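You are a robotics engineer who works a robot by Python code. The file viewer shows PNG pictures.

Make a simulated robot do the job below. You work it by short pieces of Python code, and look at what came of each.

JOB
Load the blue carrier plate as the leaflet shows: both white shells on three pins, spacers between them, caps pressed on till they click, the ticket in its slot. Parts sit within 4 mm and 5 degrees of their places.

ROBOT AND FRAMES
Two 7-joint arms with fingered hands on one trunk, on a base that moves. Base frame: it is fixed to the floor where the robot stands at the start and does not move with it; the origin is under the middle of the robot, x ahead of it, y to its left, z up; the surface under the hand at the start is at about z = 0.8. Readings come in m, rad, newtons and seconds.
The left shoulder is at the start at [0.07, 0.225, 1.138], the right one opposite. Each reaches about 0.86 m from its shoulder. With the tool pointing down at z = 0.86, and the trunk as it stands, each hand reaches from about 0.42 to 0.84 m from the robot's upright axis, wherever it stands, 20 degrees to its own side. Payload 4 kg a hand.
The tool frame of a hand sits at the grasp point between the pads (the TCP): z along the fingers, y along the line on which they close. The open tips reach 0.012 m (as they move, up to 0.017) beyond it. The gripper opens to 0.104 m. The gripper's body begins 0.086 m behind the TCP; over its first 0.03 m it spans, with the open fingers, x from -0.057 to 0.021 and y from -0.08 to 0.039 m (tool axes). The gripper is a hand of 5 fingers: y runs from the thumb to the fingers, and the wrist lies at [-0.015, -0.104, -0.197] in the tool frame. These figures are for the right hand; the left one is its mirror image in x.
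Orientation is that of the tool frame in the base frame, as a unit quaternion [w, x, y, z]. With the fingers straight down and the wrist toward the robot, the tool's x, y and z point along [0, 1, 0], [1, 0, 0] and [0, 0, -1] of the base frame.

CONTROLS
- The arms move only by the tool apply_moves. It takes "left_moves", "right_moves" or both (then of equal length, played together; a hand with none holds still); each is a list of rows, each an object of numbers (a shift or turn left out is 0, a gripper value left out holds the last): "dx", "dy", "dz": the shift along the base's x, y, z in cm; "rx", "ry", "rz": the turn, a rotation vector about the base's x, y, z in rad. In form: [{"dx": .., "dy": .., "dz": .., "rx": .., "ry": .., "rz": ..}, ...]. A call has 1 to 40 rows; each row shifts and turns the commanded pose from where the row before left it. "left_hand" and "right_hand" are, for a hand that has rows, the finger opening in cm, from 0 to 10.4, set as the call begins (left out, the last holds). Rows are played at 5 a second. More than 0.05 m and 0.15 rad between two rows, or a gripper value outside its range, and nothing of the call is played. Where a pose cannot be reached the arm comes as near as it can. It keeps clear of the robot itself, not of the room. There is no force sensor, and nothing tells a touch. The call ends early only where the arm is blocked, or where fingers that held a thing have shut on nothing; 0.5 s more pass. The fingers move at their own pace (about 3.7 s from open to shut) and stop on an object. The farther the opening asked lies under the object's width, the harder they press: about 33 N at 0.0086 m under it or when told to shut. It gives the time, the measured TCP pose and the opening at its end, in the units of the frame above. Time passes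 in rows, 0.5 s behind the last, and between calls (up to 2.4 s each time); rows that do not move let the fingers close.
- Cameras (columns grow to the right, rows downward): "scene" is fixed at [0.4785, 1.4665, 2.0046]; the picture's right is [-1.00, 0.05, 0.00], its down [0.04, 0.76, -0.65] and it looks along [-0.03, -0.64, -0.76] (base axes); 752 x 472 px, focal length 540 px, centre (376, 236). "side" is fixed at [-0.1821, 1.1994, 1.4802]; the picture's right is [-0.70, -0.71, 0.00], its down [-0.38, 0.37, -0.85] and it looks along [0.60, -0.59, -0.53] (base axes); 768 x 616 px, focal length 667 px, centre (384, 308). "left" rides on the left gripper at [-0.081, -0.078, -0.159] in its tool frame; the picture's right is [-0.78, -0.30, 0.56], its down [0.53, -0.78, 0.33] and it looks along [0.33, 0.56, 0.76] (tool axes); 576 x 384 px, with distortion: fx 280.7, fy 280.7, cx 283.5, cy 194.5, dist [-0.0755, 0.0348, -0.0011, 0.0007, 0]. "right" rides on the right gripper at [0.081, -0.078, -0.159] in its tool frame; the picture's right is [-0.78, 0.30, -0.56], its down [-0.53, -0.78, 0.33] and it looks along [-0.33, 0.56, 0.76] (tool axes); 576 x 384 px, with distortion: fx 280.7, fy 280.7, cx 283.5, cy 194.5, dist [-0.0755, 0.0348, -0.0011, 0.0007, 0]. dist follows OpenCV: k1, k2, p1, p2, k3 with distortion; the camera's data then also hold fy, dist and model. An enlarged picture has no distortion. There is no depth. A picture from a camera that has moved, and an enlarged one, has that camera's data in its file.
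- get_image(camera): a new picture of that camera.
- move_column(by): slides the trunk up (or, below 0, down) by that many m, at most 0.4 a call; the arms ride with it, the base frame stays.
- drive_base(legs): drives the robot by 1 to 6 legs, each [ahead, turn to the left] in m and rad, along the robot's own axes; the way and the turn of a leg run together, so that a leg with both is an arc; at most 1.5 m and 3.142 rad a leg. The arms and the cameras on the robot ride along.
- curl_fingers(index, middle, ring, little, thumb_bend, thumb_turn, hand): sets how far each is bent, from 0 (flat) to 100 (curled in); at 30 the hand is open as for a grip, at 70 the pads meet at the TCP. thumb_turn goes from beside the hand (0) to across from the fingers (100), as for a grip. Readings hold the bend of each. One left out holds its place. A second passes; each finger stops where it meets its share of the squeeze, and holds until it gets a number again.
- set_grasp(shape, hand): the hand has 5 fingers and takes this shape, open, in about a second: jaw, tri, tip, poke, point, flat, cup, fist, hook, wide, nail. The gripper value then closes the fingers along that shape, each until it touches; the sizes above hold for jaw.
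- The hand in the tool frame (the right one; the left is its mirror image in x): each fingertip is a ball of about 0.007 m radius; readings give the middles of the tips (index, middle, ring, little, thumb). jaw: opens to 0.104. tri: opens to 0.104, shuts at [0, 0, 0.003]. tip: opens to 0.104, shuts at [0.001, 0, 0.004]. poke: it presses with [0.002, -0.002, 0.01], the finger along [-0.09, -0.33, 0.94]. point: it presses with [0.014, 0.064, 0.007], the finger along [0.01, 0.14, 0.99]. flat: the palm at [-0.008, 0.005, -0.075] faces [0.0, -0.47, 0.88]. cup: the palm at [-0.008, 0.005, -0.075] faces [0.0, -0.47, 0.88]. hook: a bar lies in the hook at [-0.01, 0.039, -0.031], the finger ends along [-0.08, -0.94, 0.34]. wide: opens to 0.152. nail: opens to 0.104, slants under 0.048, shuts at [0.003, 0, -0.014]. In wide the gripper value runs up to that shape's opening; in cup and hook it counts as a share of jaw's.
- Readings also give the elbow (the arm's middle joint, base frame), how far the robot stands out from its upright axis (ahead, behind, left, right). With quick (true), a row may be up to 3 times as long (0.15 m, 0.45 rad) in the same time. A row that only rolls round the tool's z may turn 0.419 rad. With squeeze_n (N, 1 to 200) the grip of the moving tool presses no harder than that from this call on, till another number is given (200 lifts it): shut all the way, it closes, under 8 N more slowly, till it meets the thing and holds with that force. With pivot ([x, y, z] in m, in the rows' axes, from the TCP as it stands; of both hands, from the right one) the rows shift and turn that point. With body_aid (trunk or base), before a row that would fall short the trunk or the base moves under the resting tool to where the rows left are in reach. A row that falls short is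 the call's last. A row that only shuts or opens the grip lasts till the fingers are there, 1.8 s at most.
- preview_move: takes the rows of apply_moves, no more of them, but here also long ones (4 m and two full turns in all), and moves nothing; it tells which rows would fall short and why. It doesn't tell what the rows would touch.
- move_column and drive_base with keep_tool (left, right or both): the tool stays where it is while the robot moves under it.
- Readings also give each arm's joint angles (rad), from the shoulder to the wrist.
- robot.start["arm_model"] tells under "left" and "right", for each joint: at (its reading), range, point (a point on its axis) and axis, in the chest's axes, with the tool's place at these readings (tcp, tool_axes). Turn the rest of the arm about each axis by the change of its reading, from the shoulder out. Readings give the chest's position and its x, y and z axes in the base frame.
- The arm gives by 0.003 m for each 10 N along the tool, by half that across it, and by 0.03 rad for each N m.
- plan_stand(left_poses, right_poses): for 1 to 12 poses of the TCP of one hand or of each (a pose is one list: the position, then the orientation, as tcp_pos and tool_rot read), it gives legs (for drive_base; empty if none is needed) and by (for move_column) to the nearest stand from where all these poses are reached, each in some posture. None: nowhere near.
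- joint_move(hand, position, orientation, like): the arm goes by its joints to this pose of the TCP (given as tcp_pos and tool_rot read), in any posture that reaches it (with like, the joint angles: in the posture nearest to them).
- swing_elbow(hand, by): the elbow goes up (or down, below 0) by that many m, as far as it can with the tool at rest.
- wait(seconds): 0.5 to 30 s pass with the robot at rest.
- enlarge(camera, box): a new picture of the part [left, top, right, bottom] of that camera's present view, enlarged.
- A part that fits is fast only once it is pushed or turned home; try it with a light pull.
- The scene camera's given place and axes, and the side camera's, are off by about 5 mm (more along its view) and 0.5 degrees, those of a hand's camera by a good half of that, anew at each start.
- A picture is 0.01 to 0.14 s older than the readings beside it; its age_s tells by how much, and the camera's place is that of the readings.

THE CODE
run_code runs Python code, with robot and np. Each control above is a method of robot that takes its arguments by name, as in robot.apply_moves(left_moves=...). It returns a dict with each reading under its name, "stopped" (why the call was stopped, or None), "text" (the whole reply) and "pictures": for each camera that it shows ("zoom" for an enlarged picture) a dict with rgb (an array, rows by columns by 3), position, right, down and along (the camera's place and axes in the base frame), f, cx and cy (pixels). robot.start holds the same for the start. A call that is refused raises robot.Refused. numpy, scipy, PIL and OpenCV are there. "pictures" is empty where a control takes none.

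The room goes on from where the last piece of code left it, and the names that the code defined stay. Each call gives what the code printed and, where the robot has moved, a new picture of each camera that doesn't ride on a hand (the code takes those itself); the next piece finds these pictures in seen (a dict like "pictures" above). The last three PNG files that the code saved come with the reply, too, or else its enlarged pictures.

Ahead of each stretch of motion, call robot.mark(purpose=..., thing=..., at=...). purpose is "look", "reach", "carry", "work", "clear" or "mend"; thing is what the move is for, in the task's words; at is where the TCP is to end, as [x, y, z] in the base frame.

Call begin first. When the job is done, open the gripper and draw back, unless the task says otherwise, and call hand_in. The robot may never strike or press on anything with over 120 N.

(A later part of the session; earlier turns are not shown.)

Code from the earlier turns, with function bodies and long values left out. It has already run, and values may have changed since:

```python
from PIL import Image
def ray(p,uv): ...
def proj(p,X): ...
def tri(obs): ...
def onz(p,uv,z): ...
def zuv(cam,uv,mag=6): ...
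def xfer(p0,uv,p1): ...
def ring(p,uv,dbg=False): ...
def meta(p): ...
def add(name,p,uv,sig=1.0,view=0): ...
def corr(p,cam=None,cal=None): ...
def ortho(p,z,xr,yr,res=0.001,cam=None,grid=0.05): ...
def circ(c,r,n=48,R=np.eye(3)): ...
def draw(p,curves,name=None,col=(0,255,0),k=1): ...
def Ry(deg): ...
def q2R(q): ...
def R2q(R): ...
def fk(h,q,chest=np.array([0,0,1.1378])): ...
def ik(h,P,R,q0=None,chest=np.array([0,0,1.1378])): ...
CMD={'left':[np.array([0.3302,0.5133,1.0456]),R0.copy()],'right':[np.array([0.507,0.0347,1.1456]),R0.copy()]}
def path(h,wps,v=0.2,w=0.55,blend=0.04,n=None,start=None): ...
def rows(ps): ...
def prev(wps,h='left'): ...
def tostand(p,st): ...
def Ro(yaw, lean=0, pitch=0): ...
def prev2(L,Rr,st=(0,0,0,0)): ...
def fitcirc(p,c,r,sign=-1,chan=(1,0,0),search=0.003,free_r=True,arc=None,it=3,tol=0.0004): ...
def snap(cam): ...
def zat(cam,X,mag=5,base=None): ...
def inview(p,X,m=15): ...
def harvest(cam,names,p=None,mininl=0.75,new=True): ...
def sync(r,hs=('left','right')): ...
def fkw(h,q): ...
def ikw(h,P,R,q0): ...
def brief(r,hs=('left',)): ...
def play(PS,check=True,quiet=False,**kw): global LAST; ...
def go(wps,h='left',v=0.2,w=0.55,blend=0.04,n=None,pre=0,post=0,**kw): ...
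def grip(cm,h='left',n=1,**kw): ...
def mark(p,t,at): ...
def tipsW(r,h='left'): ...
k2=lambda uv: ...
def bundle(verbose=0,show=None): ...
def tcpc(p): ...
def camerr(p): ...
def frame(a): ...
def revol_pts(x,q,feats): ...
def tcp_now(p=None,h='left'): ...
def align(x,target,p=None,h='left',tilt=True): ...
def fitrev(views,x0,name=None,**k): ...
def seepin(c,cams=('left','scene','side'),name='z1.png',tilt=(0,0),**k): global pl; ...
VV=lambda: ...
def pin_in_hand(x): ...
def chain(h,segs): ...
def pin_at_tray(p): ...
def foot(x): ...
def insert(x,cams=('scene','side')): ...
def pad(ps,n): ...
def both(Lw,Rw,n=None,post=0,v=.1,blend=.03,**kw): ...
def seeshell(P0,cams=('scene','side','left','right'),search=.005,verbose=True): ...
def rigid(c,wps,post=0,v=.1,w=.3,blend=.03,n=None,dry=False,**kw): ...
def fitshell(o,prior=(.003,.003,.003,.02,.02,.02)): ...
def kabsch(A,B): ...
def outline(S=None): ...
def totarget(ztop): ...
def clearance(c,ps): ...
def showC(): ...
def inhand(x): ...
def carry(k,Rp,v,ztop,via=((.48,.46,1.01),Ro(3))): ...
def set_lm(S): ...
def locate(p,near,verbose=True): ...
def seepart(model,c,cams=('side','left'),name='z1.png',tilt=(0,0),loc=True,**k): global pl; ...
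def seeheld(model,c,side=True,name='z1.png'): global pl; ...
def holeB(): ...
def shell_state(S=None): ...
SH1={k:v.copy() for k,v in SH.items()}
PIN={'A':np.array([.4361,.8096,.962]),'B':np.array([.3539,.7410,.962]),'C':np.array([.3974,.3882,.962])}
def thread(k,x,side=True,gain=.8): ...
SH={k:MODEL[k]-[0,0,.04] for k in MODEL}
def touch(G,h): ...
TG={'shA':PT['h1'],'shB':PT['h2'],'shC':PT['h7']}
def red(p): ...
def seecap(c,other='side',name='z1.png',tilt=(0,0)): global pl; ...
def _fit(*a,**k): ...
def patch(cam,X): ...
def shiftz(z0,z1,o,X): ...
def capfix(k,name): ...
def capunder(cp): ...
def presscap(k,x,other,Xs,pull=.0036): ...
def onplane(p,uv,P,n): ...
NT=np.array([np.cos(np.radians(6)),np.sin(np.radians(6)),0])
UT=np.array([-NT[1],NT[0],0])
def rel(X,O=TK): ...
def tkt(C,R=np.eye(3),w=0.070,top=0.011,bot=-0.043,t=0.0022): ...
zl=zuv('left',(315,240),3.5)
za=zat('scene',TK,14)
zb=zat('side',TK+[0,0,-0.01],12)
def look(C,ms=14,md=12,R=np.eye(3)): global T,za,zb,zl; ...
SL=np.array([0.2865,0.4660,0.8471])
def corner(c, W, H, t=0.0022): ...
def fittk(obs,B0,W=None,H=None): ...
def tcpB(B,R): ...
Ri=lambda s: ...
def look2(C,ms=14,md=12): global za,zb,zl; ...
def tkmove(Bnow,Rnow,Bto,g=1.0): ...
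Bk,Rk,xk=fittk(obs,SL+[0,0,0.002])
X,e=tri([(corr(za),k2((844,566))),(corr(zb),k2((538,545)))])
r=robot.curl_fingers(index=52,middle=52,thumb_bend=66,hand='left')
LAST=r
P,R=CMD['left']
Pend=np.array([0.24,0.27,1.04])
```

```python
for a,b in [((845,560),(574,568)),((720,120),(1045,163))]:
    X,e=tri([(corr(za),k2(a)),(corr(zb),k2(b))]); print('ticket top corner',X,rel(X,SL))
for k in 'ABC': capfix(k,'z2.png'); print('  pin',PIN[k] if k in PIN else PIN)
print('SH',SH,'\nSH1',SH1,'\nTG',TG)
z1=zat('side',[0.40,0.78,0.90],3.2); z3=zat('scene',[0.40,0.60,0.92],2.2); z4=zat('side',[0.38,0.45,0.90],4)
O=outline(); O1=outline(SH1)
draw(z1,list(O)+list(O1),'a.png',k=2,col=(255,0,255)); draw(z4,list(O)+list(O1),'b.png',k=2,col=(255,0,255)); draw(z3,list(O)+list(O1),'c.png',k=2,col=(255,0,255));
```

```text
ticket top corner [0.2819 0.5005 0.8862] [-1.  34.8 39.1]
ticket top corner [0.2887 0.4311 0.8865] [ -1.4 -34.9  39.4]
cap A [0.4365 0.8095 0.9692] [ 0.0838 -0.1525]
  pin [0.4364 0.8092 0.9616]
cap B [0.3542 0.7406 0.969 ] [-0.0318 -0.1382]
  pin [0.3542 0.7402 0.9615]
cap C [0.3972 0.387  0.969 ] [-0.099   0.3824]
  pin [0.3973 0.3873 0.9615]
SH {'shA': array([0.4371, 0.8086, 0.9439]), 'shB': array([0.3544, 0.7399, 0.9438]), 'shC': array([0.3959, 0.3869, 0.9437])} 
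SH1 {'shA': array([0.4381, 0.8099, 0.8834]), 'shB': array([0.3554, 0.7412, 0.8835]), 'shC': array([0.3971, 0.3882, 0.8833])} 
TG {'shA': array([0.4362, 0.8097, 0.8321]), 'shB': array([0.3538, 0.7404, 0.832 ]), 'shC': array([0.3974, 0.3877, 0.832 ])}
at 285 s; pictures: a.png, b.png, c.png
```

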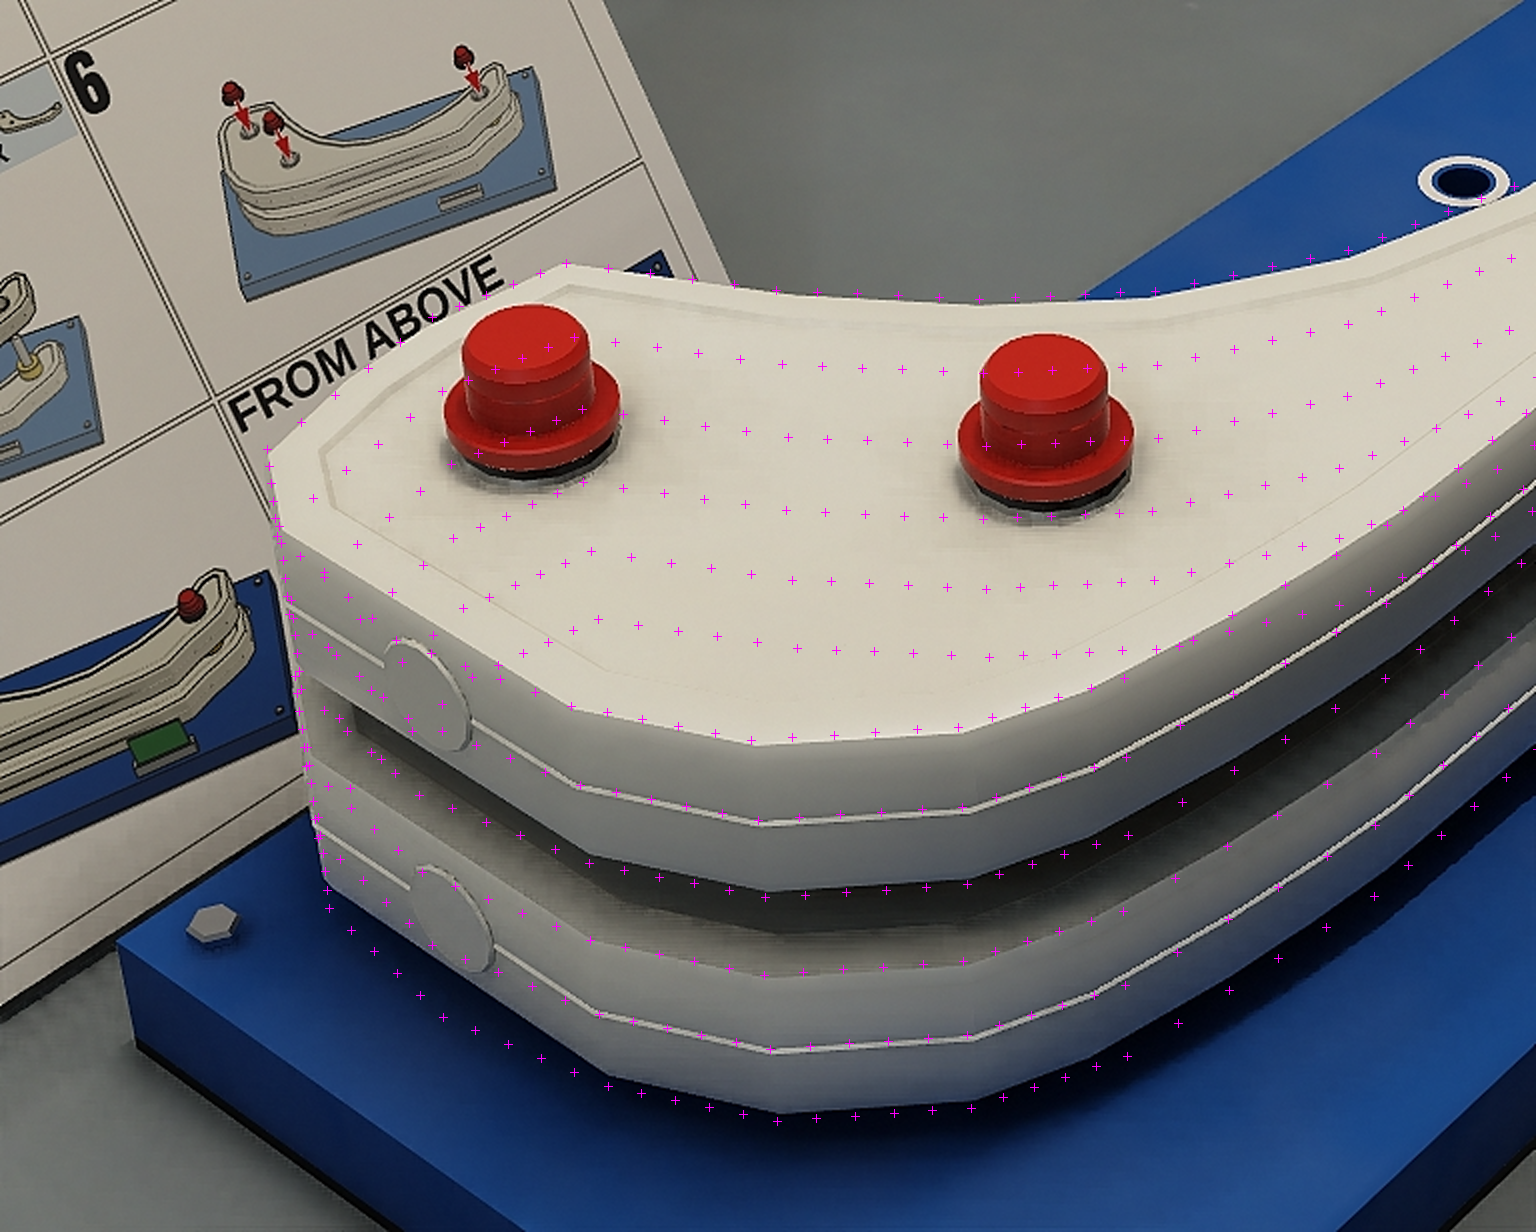

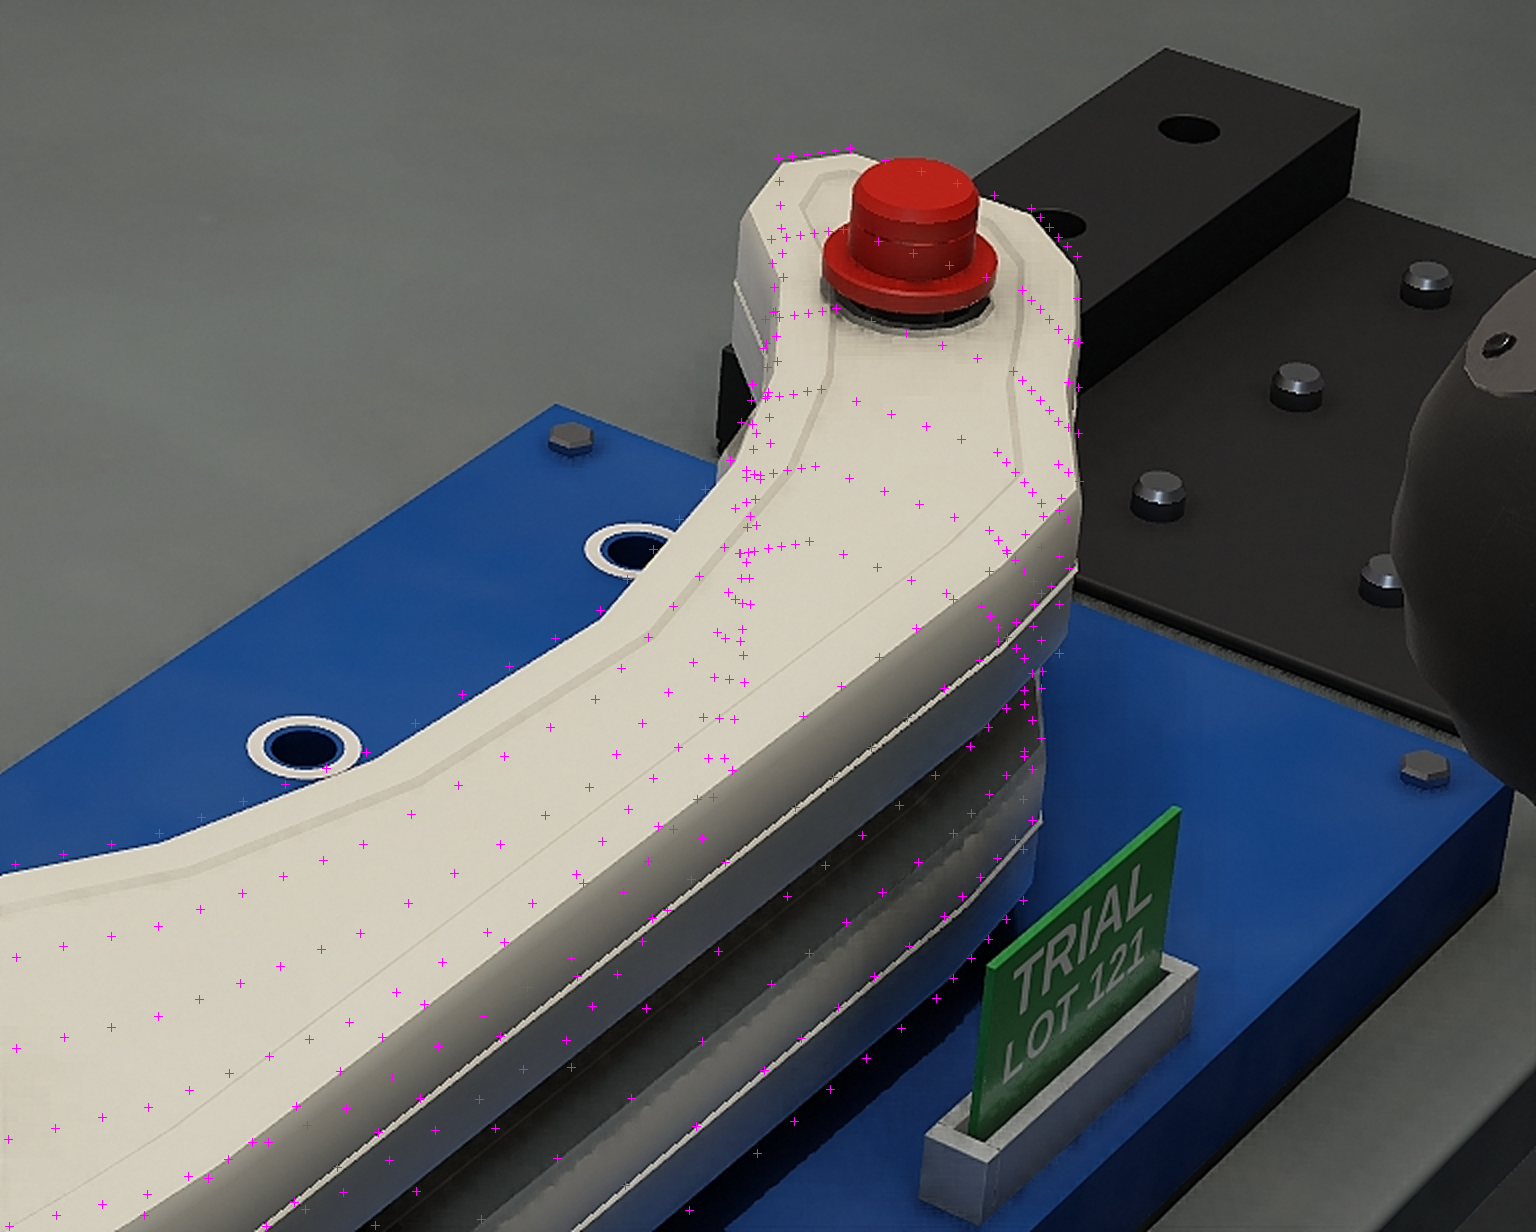

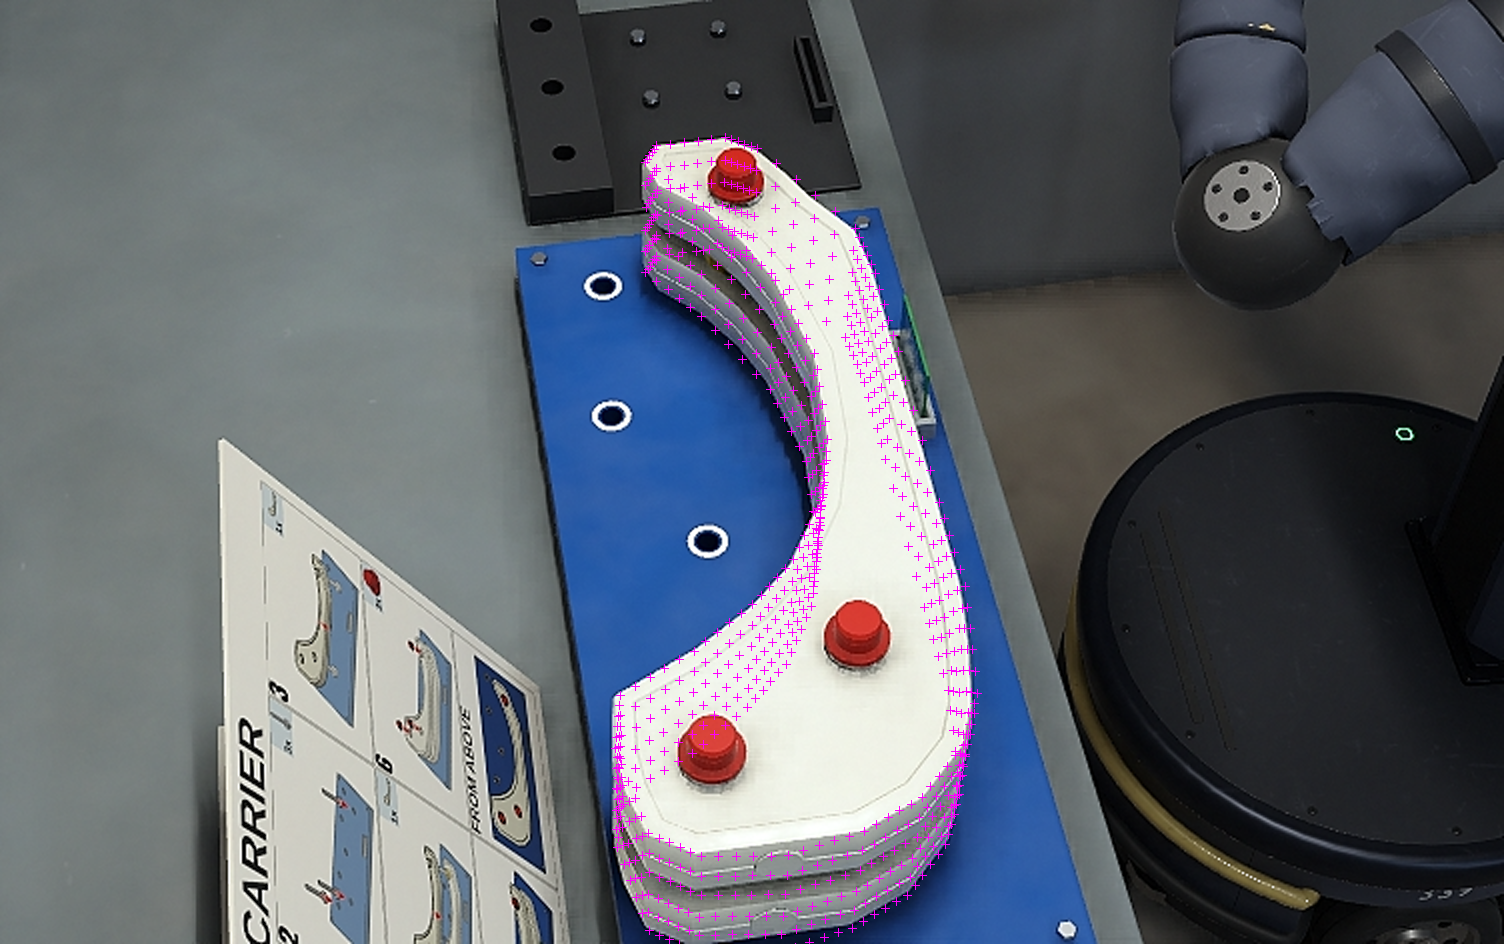

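```python
th=np.linspace(0,2*np.pi,60); rowsI=[]
for cam in('scene','side'):
    ims=[]
    for k in('shA','shB','shC'):
        C=np.r_[TG[k][:2],0.9438]; p=zat(cam,C,14)
        im=draw(p,[C+0.0205*np.c_[np.cos(th),np.sin(th),0*th]],col=(0,200,0))
        h,w=im.shape[:2]; ims.append(im[h//2-220:h//2+220,w//2-260:w//2+260])
    rowsI.append(np.hstack(ims))
Image.fromarray(np.vstack(rowsI)).save('c.png')
za=zat('scene',[0.37,0.86,0.895],6); zb=zat('side',[0.37,0.86,0.895],5)
draw(za,[],'a.png',k=2); draw(zb,[],'b.png',k=2);
```

```text
at 285 s; pictures: c.png, a.png, b.png
```

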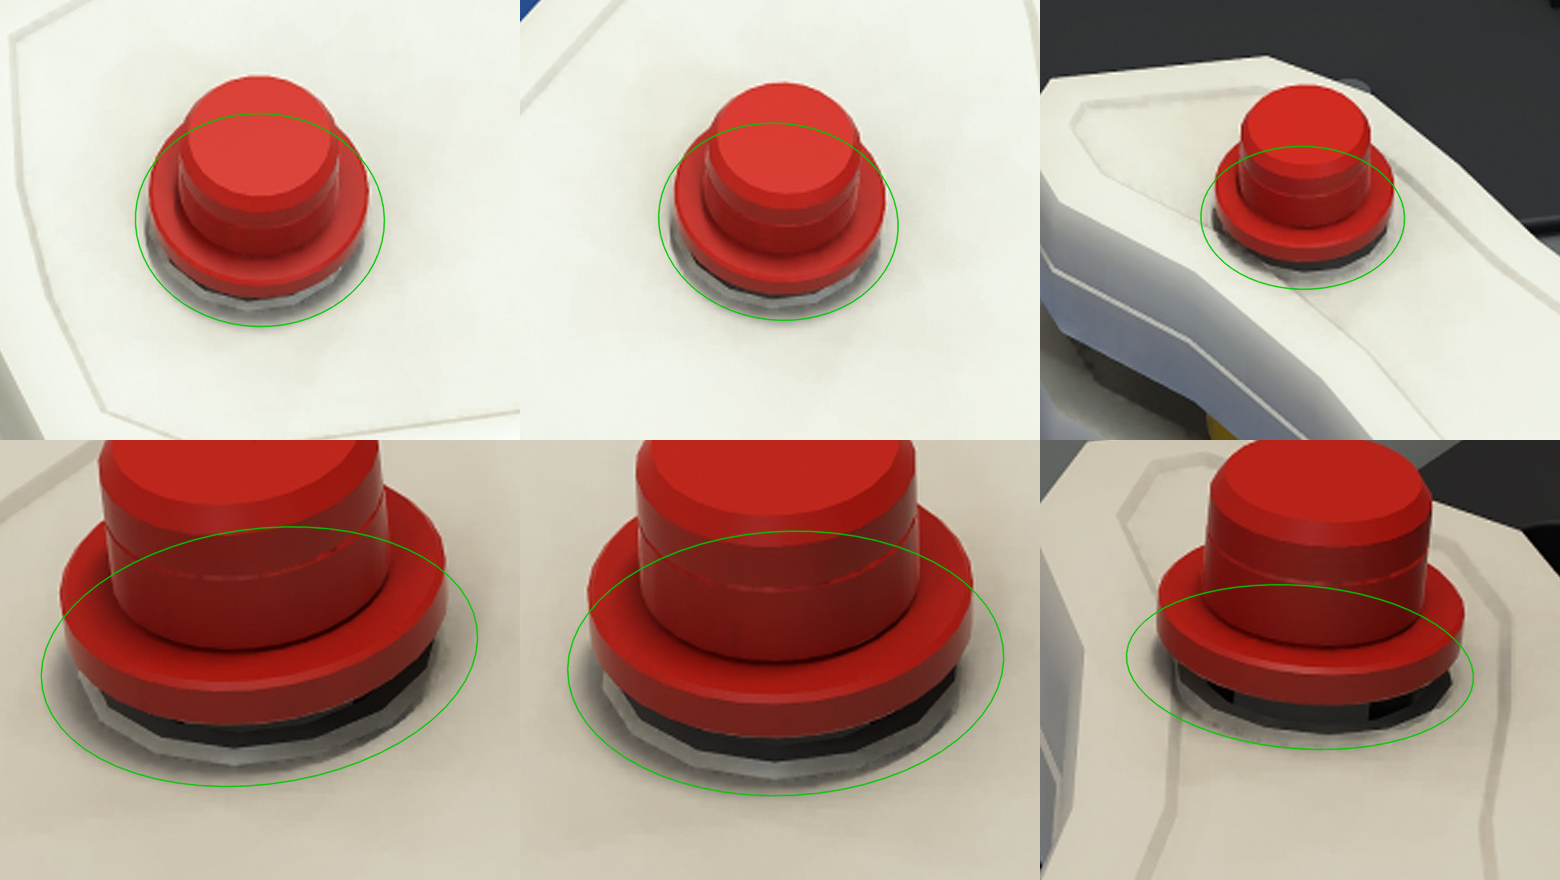

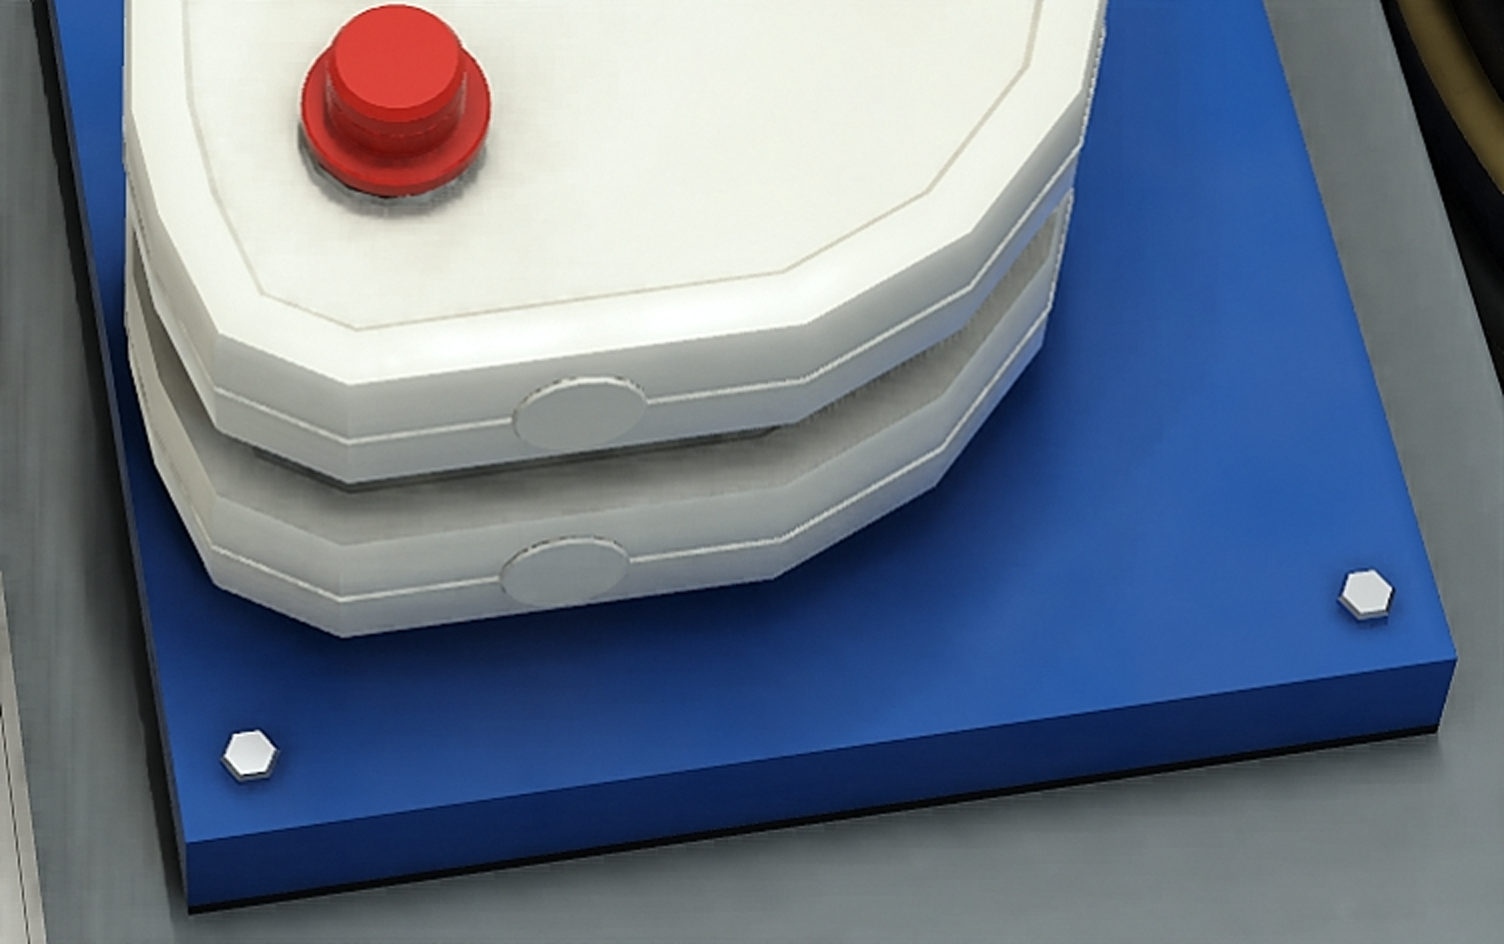

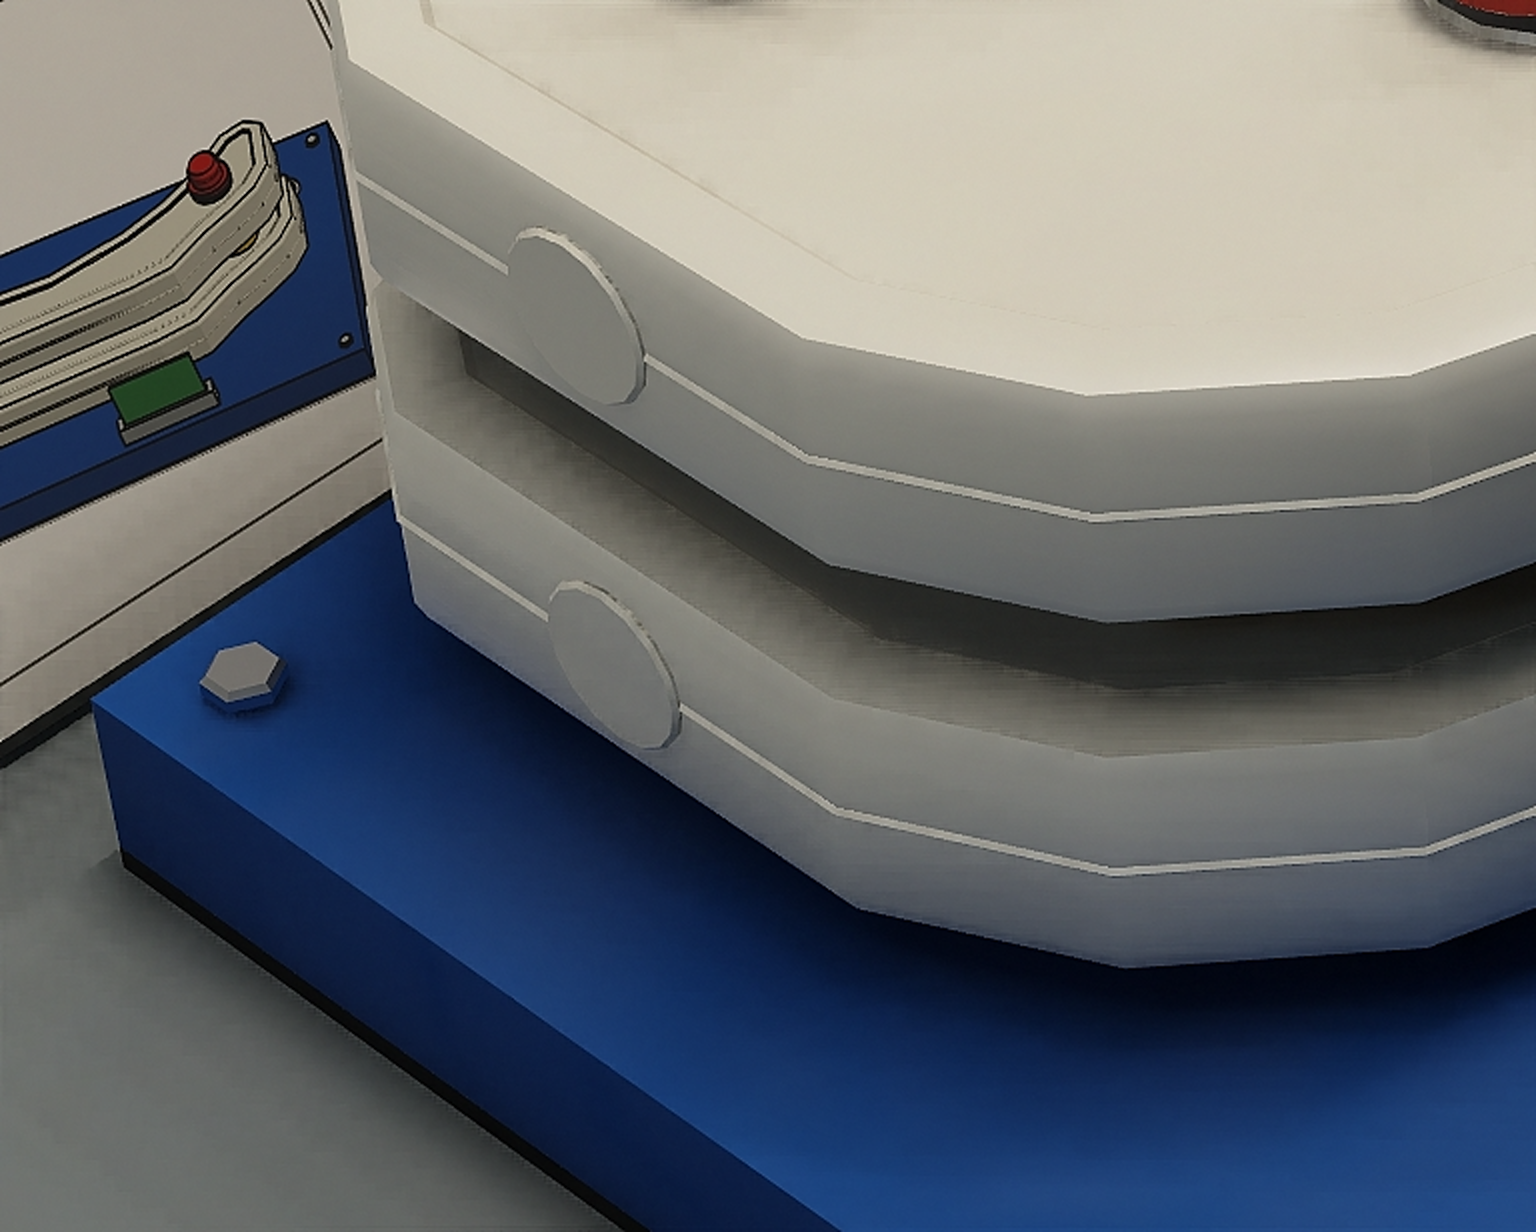

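```python
for (a1,b1),(a2,b2) in [(((803,381),(808,459)),((777,540),(836,811))),(((969,287),(1094,518)),((939,449),(1112,872))),(((347,441),(357,177)),((341,600),(399,522)))]:
    U,e1=tri([(corr(za),k2(a1)),(corr(zb),k2(b1))]); L,e2=tri([(corr(za),k2(a2)),(corr(zb),k2(b2))]); print(U,'lower-upper mm',np.round((L-U)*1000,1),np.round(e1*1000,2),np.round(e2*1000,2))
za=zat('scene',[0.41,0.40,0.895],8); zb=zat('side',[0.35,0.43,0.895],7)
draw(za,[],'a.png',k=2); draw(zb,[],'b.png',k=2);
# hand camera: same parting-line corner on both shells at the far (C) end
for uv,z in [((382,190),0.9236),((519,296),0.8633),((349,285),0.9236),((493,385),0.8633)]: print(onz(corr(zl),k2(uv),z))
```

```text
[0.362  0.8565 0.9239] lower-upper mm [  1.8   0.8 -60.4] [0.17 0.17] [0. 0.]
[0.3285 0.838  0.924 ] lower-upper mm [  1.5   1.  -60.3] [0.07 0.07] [0.03 0.03]
[0.4486 0.8651 0.9238] lower-upper mm [  1.1   1.3 -59.8] [0. 0.] [0.13 0.13]
[0.403  0.3378 0.9236]
[0.4042 0.3383 0.8633]
[0.3811 0.3519 0.9236]
[0.3824 0.3521 0.8633]
at 285 s; pictures: a.png, b.png
```

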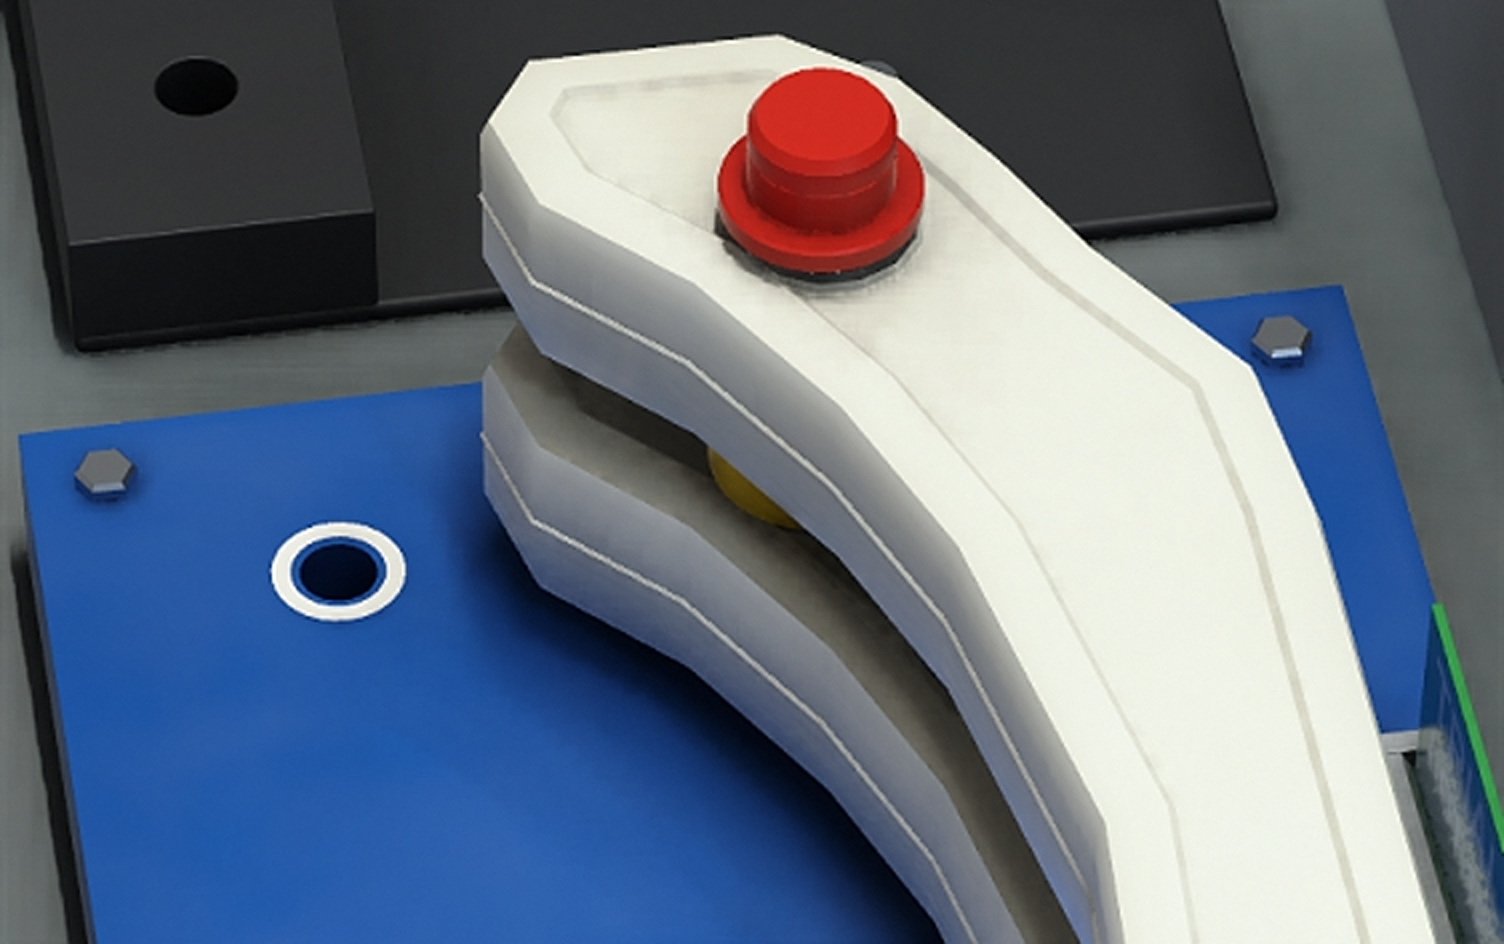

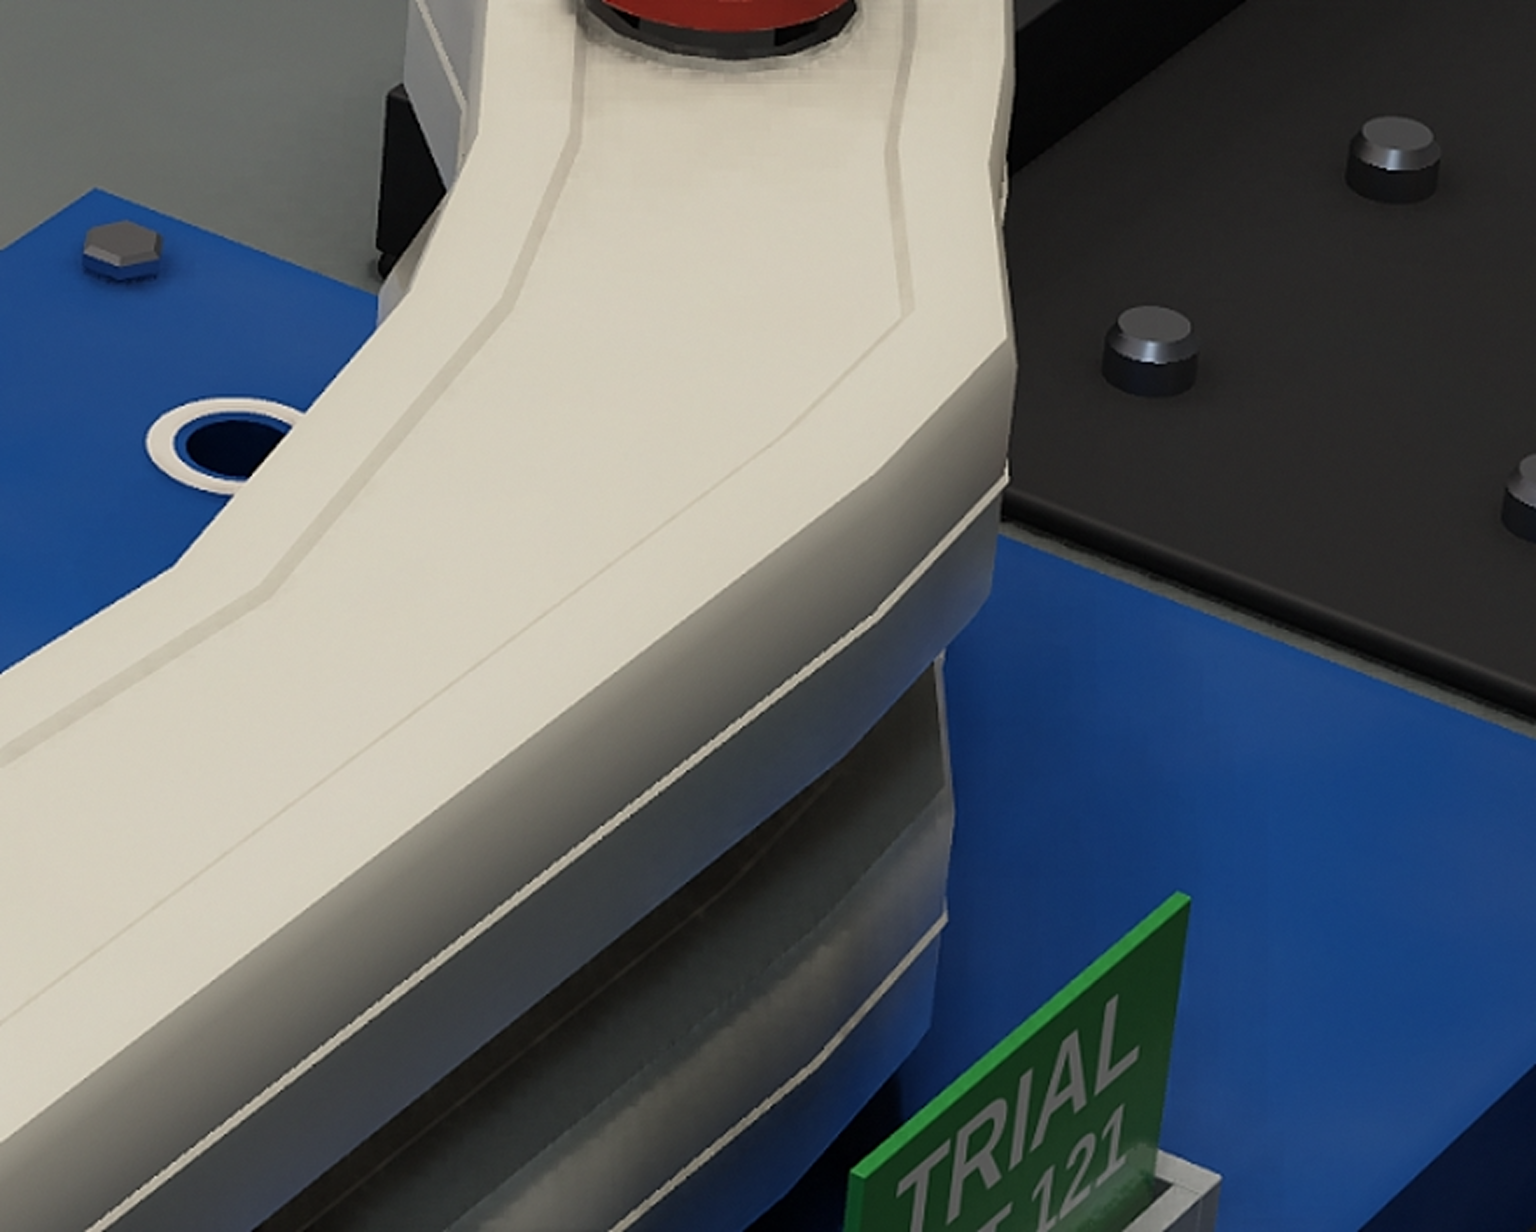

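Request:
hand_in()

```text
Handed in.
```

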